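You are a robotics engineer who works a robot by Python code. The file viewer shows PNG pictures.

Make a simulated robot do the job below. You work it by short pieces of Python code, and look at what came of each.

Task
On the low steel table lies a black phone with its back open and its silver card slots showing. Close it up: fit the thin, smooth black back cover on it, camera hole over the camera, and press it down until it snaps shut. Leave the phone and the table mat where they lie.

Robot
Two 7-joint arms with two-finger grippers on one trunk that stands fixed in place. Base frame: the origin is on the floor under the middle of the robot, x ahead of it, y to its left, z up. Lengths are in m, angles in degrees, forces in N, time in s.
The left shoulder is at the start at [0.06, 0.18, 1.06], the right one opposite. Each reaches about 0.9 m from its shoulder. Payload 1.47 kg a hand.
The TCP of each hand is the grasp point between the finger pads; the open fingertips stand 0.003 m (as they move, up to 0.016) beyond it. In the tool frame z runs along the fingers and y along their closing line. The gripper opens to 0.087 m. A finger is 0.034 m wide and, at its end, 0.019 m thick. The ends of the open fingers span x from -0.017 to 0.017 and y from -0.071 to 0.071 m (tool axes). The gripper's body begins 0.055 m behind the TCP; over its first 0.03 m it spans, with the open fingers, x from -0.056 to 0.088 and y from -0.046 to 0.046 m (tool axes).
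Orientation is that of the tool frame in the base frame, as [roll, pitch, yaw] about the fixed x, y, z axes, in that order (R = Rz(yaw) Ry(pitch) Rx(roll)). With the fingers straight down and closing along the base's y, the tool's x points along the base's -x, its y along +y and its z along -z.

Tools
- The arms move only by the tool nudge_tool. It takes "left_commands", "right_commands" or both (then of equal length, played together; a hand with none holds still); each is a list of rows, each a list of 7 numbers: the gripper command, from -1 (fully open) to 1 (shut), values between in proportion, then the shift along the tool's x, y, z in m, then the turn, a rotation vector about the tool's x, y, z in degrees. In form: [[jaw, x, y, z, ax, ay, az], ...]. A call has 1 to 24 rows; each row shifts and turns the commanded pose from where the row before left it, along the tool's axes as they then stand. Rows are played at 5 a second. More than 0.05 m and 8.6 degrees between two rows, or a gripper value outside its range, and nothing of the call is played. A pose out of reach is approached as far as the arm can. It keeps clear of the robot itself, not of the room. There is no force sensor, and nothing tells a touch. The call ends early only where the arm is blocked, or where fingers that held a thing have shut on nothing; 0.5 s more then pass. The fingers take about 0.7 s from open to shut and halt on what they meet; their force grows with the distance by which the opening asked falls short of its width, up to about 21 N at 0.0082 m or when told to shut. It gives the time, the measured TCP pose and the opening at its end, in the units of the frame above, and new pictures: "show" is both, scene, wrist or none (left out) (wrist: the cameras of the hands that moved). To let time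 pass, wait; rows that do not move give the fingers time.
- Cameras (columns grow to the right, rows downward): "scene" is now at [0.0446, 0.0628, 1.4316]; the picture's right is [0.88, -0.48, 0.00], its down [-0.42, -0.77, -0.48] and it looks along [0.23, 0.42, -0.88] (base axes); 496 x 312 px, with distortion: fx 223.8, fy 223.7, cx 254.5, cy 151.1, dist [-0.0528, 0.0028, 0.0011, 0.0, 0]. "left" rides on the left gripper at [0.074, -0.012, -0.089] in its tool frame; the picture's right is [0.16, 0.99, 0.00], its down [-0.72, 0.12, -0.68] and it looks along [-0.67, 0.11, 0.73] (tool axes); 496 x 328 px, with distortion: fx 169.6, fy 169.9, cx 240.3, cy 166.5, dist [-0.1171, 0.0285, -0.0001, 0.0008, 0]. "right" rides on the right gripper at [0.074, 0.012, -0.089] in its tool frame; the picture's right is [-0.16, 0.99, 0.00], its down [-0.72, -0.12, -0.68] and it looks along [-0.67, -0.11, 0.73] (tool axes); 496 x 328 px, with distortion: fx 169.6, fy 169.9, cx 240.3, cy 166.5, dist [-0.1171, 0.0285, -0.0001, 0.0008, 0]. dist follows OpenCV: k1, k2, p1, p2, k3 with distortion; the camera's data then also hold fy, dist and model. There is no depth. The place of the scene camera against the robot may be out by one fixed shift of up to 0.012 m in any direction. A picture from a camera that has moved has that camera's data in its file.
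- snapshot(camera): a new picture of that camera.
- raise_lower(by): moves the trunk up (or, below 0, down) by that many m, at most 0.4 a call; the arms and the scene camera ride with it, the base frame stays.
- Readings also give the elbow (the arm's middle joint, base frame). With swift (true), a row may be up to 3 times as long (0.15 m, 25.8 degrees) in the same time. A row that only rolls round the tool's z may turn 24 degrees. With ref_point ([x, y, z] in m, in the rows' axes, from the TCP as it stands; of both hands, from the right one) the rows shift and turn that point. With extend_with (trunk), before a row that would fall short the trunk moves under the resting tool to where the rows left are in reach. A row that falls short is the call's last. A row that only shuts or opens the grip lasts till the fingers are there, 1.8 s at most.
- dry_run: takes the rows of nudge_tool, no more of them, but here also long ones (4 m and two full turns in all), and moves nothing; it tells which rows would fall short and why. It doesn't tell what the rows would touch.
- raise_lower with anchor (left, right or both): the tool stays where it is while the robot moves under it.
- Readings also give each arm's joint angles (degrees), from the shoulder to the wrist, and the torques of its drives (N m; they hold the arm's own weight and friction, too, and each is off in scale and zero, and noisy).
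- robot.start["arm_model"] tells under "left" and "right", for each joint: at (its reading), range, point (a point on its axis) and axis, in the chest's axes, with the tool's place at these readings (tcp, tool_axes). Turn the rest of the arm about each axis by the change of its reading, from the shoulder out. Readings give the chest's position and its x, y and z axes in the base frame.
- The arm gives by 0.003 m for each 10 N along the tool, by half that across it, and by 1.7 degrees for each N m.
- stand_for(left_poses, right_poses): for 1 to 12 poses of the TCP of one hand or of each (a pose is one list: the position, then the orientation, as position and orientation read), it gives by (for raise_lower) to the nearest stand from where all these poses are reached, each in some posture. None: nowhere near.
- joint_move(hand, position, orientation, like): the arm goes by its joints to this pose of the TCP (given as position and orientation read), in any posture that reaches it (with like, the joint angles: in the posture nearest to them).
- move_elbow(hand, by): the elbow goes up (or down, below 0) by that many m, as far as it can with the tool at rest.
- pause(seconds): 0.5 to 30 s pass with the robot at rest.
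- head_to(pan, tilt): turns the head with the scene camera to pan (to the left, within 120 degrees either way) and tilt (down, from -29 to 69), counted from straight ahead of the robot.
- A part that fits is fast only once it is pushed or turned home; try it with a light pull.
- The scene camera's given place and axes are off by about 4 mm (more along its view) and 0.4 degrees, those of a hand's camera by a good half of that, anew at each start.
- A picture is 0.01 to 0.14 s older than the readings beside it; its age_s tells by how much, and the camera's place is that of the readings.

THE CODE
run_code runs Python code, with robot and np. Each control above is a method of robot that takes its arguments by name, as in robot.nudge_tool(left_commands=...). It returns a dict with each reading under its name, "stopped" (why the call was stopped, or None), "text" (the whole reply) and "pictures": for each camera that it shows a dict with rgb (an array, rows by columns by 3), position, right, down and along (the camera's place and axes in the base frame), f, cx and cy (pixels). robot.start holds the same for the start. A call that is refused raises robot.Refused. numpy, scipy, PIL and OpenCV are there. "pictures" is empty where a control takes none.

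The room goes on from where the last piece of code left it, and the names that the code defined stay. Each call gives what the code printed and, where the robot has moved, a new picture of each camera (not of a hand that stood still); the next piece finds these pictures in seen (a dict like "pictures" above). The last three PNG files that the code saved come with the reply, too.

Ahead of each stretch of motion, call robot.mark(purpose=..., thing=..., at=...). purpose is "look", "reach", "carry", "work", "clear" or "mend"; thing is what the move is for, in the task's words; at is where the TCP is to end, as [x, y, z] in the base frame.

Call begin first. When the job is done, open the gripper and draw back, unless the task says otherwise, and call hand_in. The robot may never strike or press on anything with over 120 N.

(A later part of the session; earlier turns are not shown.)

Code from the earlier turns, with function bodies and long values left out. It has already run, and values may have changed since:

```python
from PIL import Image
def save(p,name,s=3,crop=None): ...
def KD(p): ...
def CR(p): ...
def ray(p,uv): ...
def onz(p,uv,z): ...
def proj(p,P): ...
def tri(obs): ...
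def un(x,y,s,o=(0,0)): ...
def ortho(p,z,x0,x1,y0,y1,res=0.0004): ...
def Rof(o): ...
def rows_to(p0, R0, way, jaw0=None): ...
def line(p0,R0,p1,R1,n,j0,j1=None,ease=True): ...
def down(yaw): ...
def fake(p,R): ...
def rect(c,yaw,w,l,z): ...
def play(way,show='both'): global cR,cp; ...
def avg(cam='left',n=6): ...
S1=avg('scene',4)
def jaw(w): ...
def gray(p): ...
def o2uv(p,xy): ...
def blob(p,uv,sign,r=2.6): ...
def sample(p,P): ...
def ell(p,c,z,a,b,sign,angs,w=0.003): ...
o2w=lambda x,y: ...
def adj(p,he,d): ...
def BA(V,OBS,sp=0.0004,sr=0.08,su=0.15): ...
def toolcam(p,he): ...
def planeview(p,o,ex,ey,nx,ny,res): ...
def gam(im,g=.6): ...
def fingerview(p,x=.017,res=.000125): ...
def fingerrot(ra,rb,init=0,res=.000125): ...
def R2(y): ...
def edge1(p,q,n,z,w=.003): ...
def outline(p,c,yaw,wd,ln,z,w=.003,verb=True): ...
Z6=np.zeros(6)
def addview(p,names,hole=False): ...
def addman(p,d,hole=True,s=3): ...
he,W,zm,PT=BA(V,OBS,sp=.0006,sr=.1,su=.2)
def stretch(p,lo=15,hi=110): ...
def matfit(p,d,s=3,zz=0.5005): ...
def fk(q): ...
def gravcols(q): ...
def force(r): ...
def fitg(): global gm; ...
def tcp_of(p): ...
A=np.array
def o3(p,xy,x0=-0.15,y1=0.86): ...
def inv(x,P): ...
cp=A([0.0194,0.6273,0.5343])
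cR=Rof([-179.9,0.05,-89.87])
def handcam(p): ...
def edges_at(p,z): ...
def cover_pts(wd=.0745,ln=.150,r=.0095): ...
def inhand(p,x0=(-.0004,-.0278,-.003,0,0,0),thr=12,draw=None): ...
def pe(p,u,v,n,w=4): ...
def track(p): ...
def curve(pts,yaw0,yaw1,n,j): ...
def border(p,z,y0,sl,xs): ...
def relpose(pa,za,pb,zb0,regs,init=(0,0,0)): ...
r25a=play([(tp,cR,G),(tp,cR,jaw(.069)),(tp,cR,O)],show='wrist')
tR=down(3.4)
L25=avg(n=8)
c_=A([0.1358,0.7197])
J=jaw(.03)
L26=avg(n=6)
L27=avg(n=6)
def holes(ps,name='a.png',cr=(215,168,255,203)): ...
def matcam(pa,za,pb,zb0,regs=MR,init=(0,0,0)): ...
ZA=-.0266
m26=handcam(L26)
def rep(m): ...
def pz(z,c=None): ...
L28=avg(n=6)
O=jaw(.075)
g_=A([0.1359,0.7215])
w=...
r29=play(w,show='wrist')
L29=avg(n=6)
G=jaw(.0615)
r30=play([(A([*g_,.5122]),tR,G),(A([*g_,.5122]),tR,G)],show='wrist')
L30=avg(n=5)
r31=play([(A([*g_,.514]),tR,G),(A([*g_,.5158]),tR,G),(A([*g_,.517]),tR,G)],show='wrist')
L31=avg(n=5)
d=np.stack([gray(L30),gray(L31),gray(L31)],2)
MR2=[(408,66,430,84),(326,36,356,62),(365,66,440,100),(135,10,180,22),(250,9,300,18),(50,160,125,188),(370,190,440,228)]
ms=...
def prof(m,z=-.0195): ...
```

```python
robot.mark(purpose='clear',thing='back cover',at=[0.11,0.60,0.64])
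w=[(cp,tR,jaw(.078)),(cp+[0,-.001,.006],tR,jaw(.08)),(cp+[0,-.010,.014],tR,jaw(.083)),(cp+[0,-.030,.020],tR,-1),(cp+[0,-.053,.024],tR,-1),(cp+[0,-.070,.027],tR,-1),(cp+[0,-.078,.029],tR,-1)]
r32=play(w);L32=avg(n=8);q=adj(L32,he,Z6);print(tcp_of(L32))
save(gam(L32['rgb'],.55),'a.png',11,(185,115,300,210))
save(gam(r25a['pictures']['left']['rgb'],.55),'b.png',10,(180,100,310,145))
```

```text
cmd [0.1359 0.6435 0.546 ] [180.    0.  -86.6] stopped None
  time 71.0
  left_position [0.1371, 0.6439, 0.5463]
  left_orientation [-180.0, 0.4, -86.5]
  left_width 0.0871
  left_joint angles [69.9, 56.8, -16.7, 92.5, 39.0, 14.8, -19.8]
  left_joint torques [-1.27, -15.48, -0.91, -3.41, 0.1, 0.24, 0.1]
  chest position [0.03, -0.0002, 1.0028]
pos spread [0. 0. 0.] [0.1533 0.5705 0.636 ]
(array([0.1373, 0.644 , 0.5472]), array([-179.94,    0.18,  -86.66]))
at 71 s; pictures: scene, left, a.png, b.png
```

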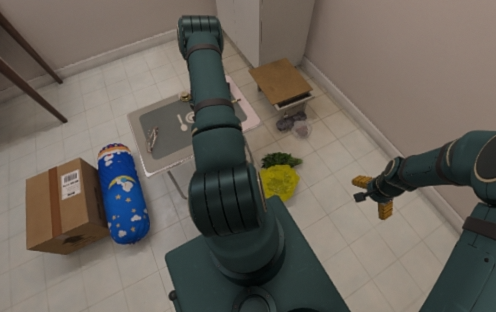

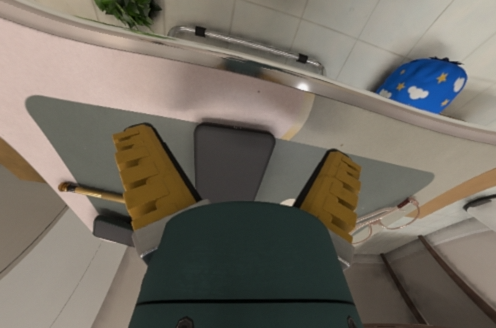

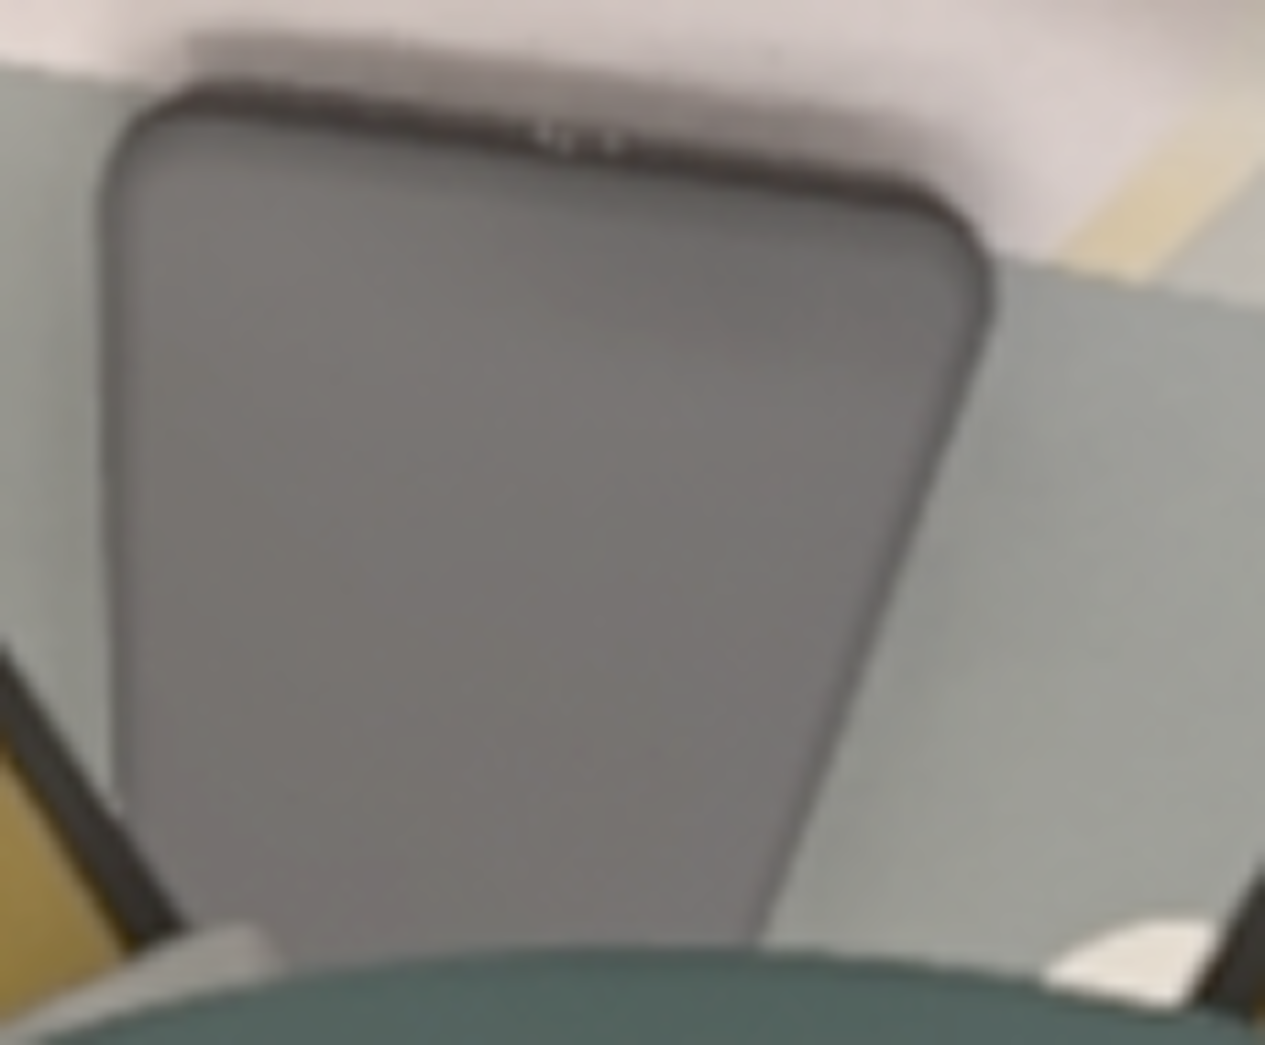

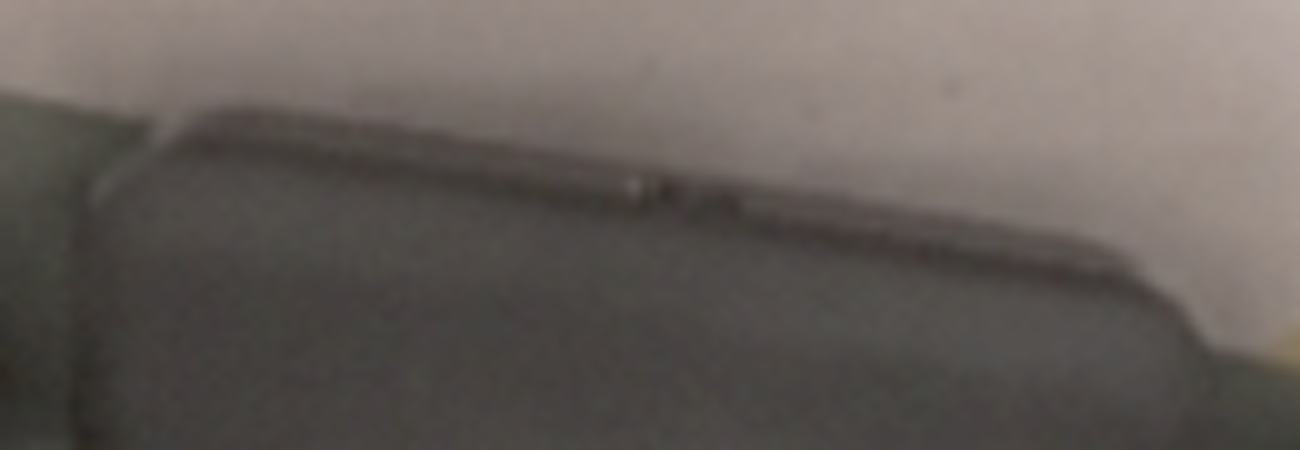

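```python
robot.mark(purpose='clear',thing='back cover',at=[0.12,0.62,0.67])
r33=play(line(cp,cR,[0.12,0.62,0.67],cR,6,-1))
L33=avg(n=6);q=adj(L33,he,Z6);S33=avg('scene',4)
outline(q,[0.1357,0.7202],3.3,.074,.150,.506)
Image.fromarray(np.hstack([ortho(p,0.506,-0.02,0.24,0.58,0.88,0.0004) for p in (W[0],q)])).save('o.png')
Image.fromarray(np.vstack([ortho(p,0.4995,-0.26,0.45,0.53,1.08,0.0009) for p in (S1,S33)])).save('s.png')
```

```text
cmd [0.12 0.62 0.67] [180.    0.  -86.6] stopped None
  time 72.7
  left_position [0.1202, 0.6204, 0.6705]
  left_orientation [179.9, 0.3, -86.4]
  left_width 0.0871
  left_joint angles [65.4, 37.8, -21.9, 109.5, 35.1, 17.4, -19.2]
  left_joint torques [-0.83, -14.76, -1.05, -3.55, 0.08, 0.24, 0.06]
  chest position [0.03, -0.0001, 1.0028]
pos spread [0. 0. 0.] [0.1369 0.5469 0.7583]
pos spread [0. 0. 0.] [0.0446 0.0629 1.3743]
L -35.52 (3.20°,n63,e0.17)  R 38.89 (3.37°,n63,e0.07)  N -75.82 (3.03°,n25,e0.08)  F 75.81 (3.96°,n25,e0.35) | mid 1.69 size 74.41 mid -0.00 size 151.62
at 73 s; pictures: scene, left, o.png, s.png
```

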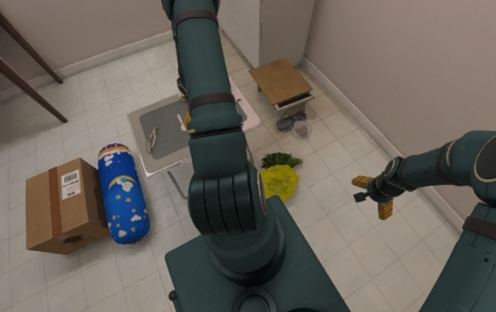

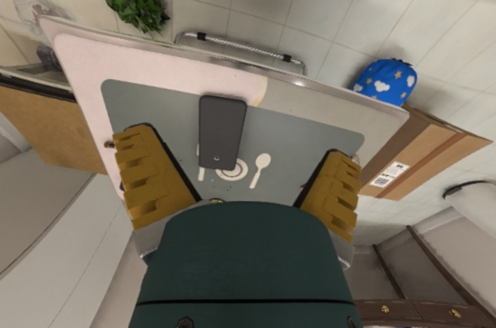

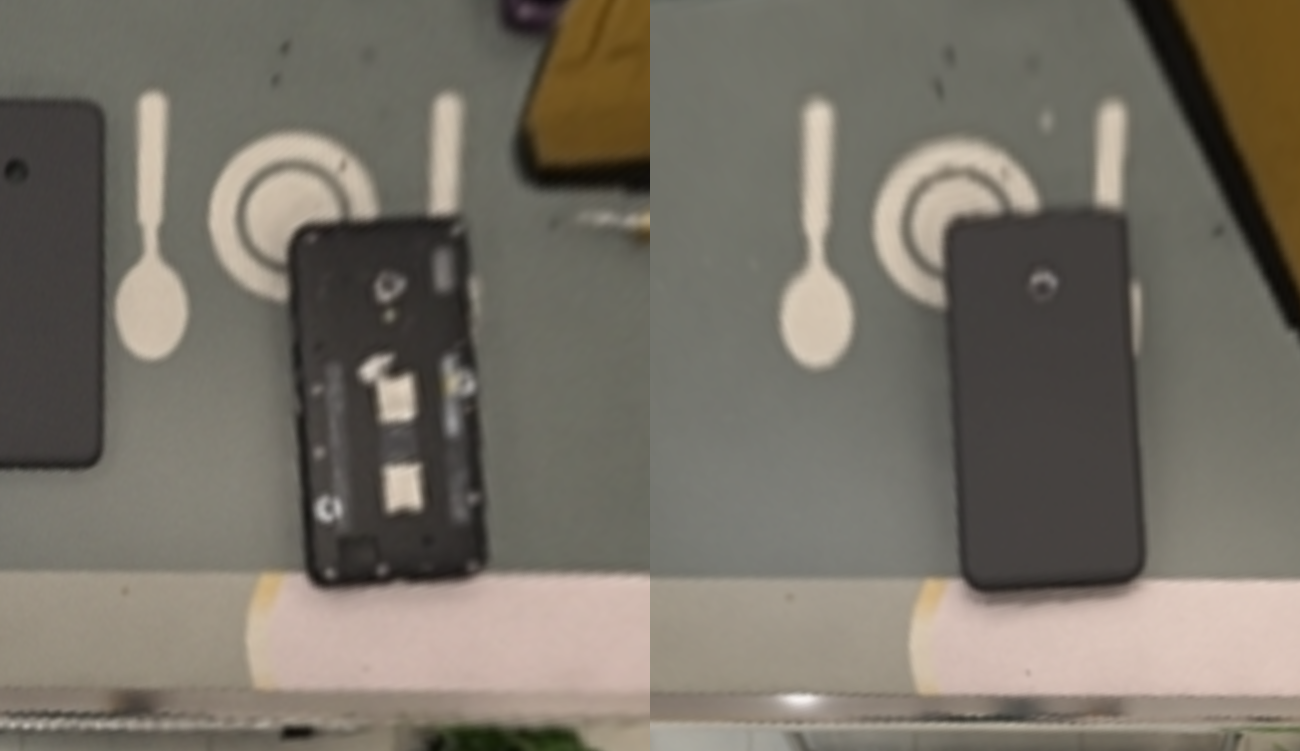

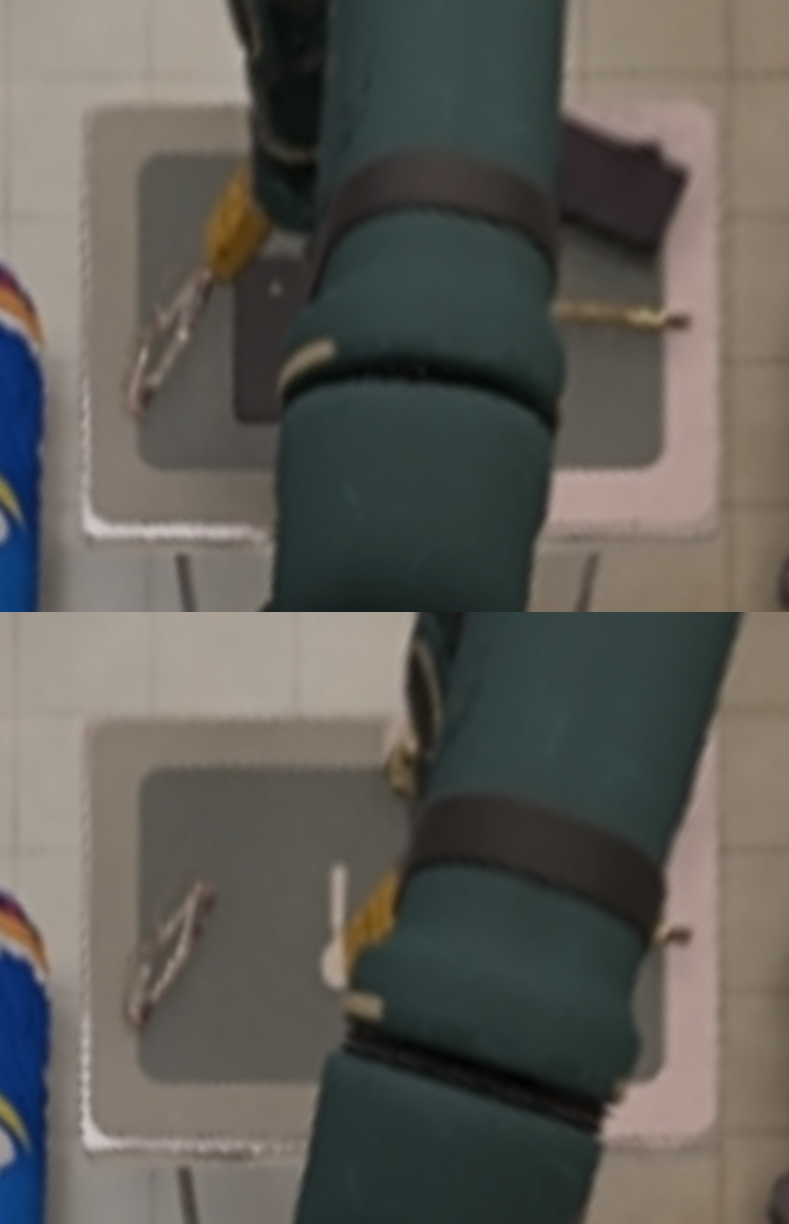

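Request:
hand_in()

```text
Handed in.
```

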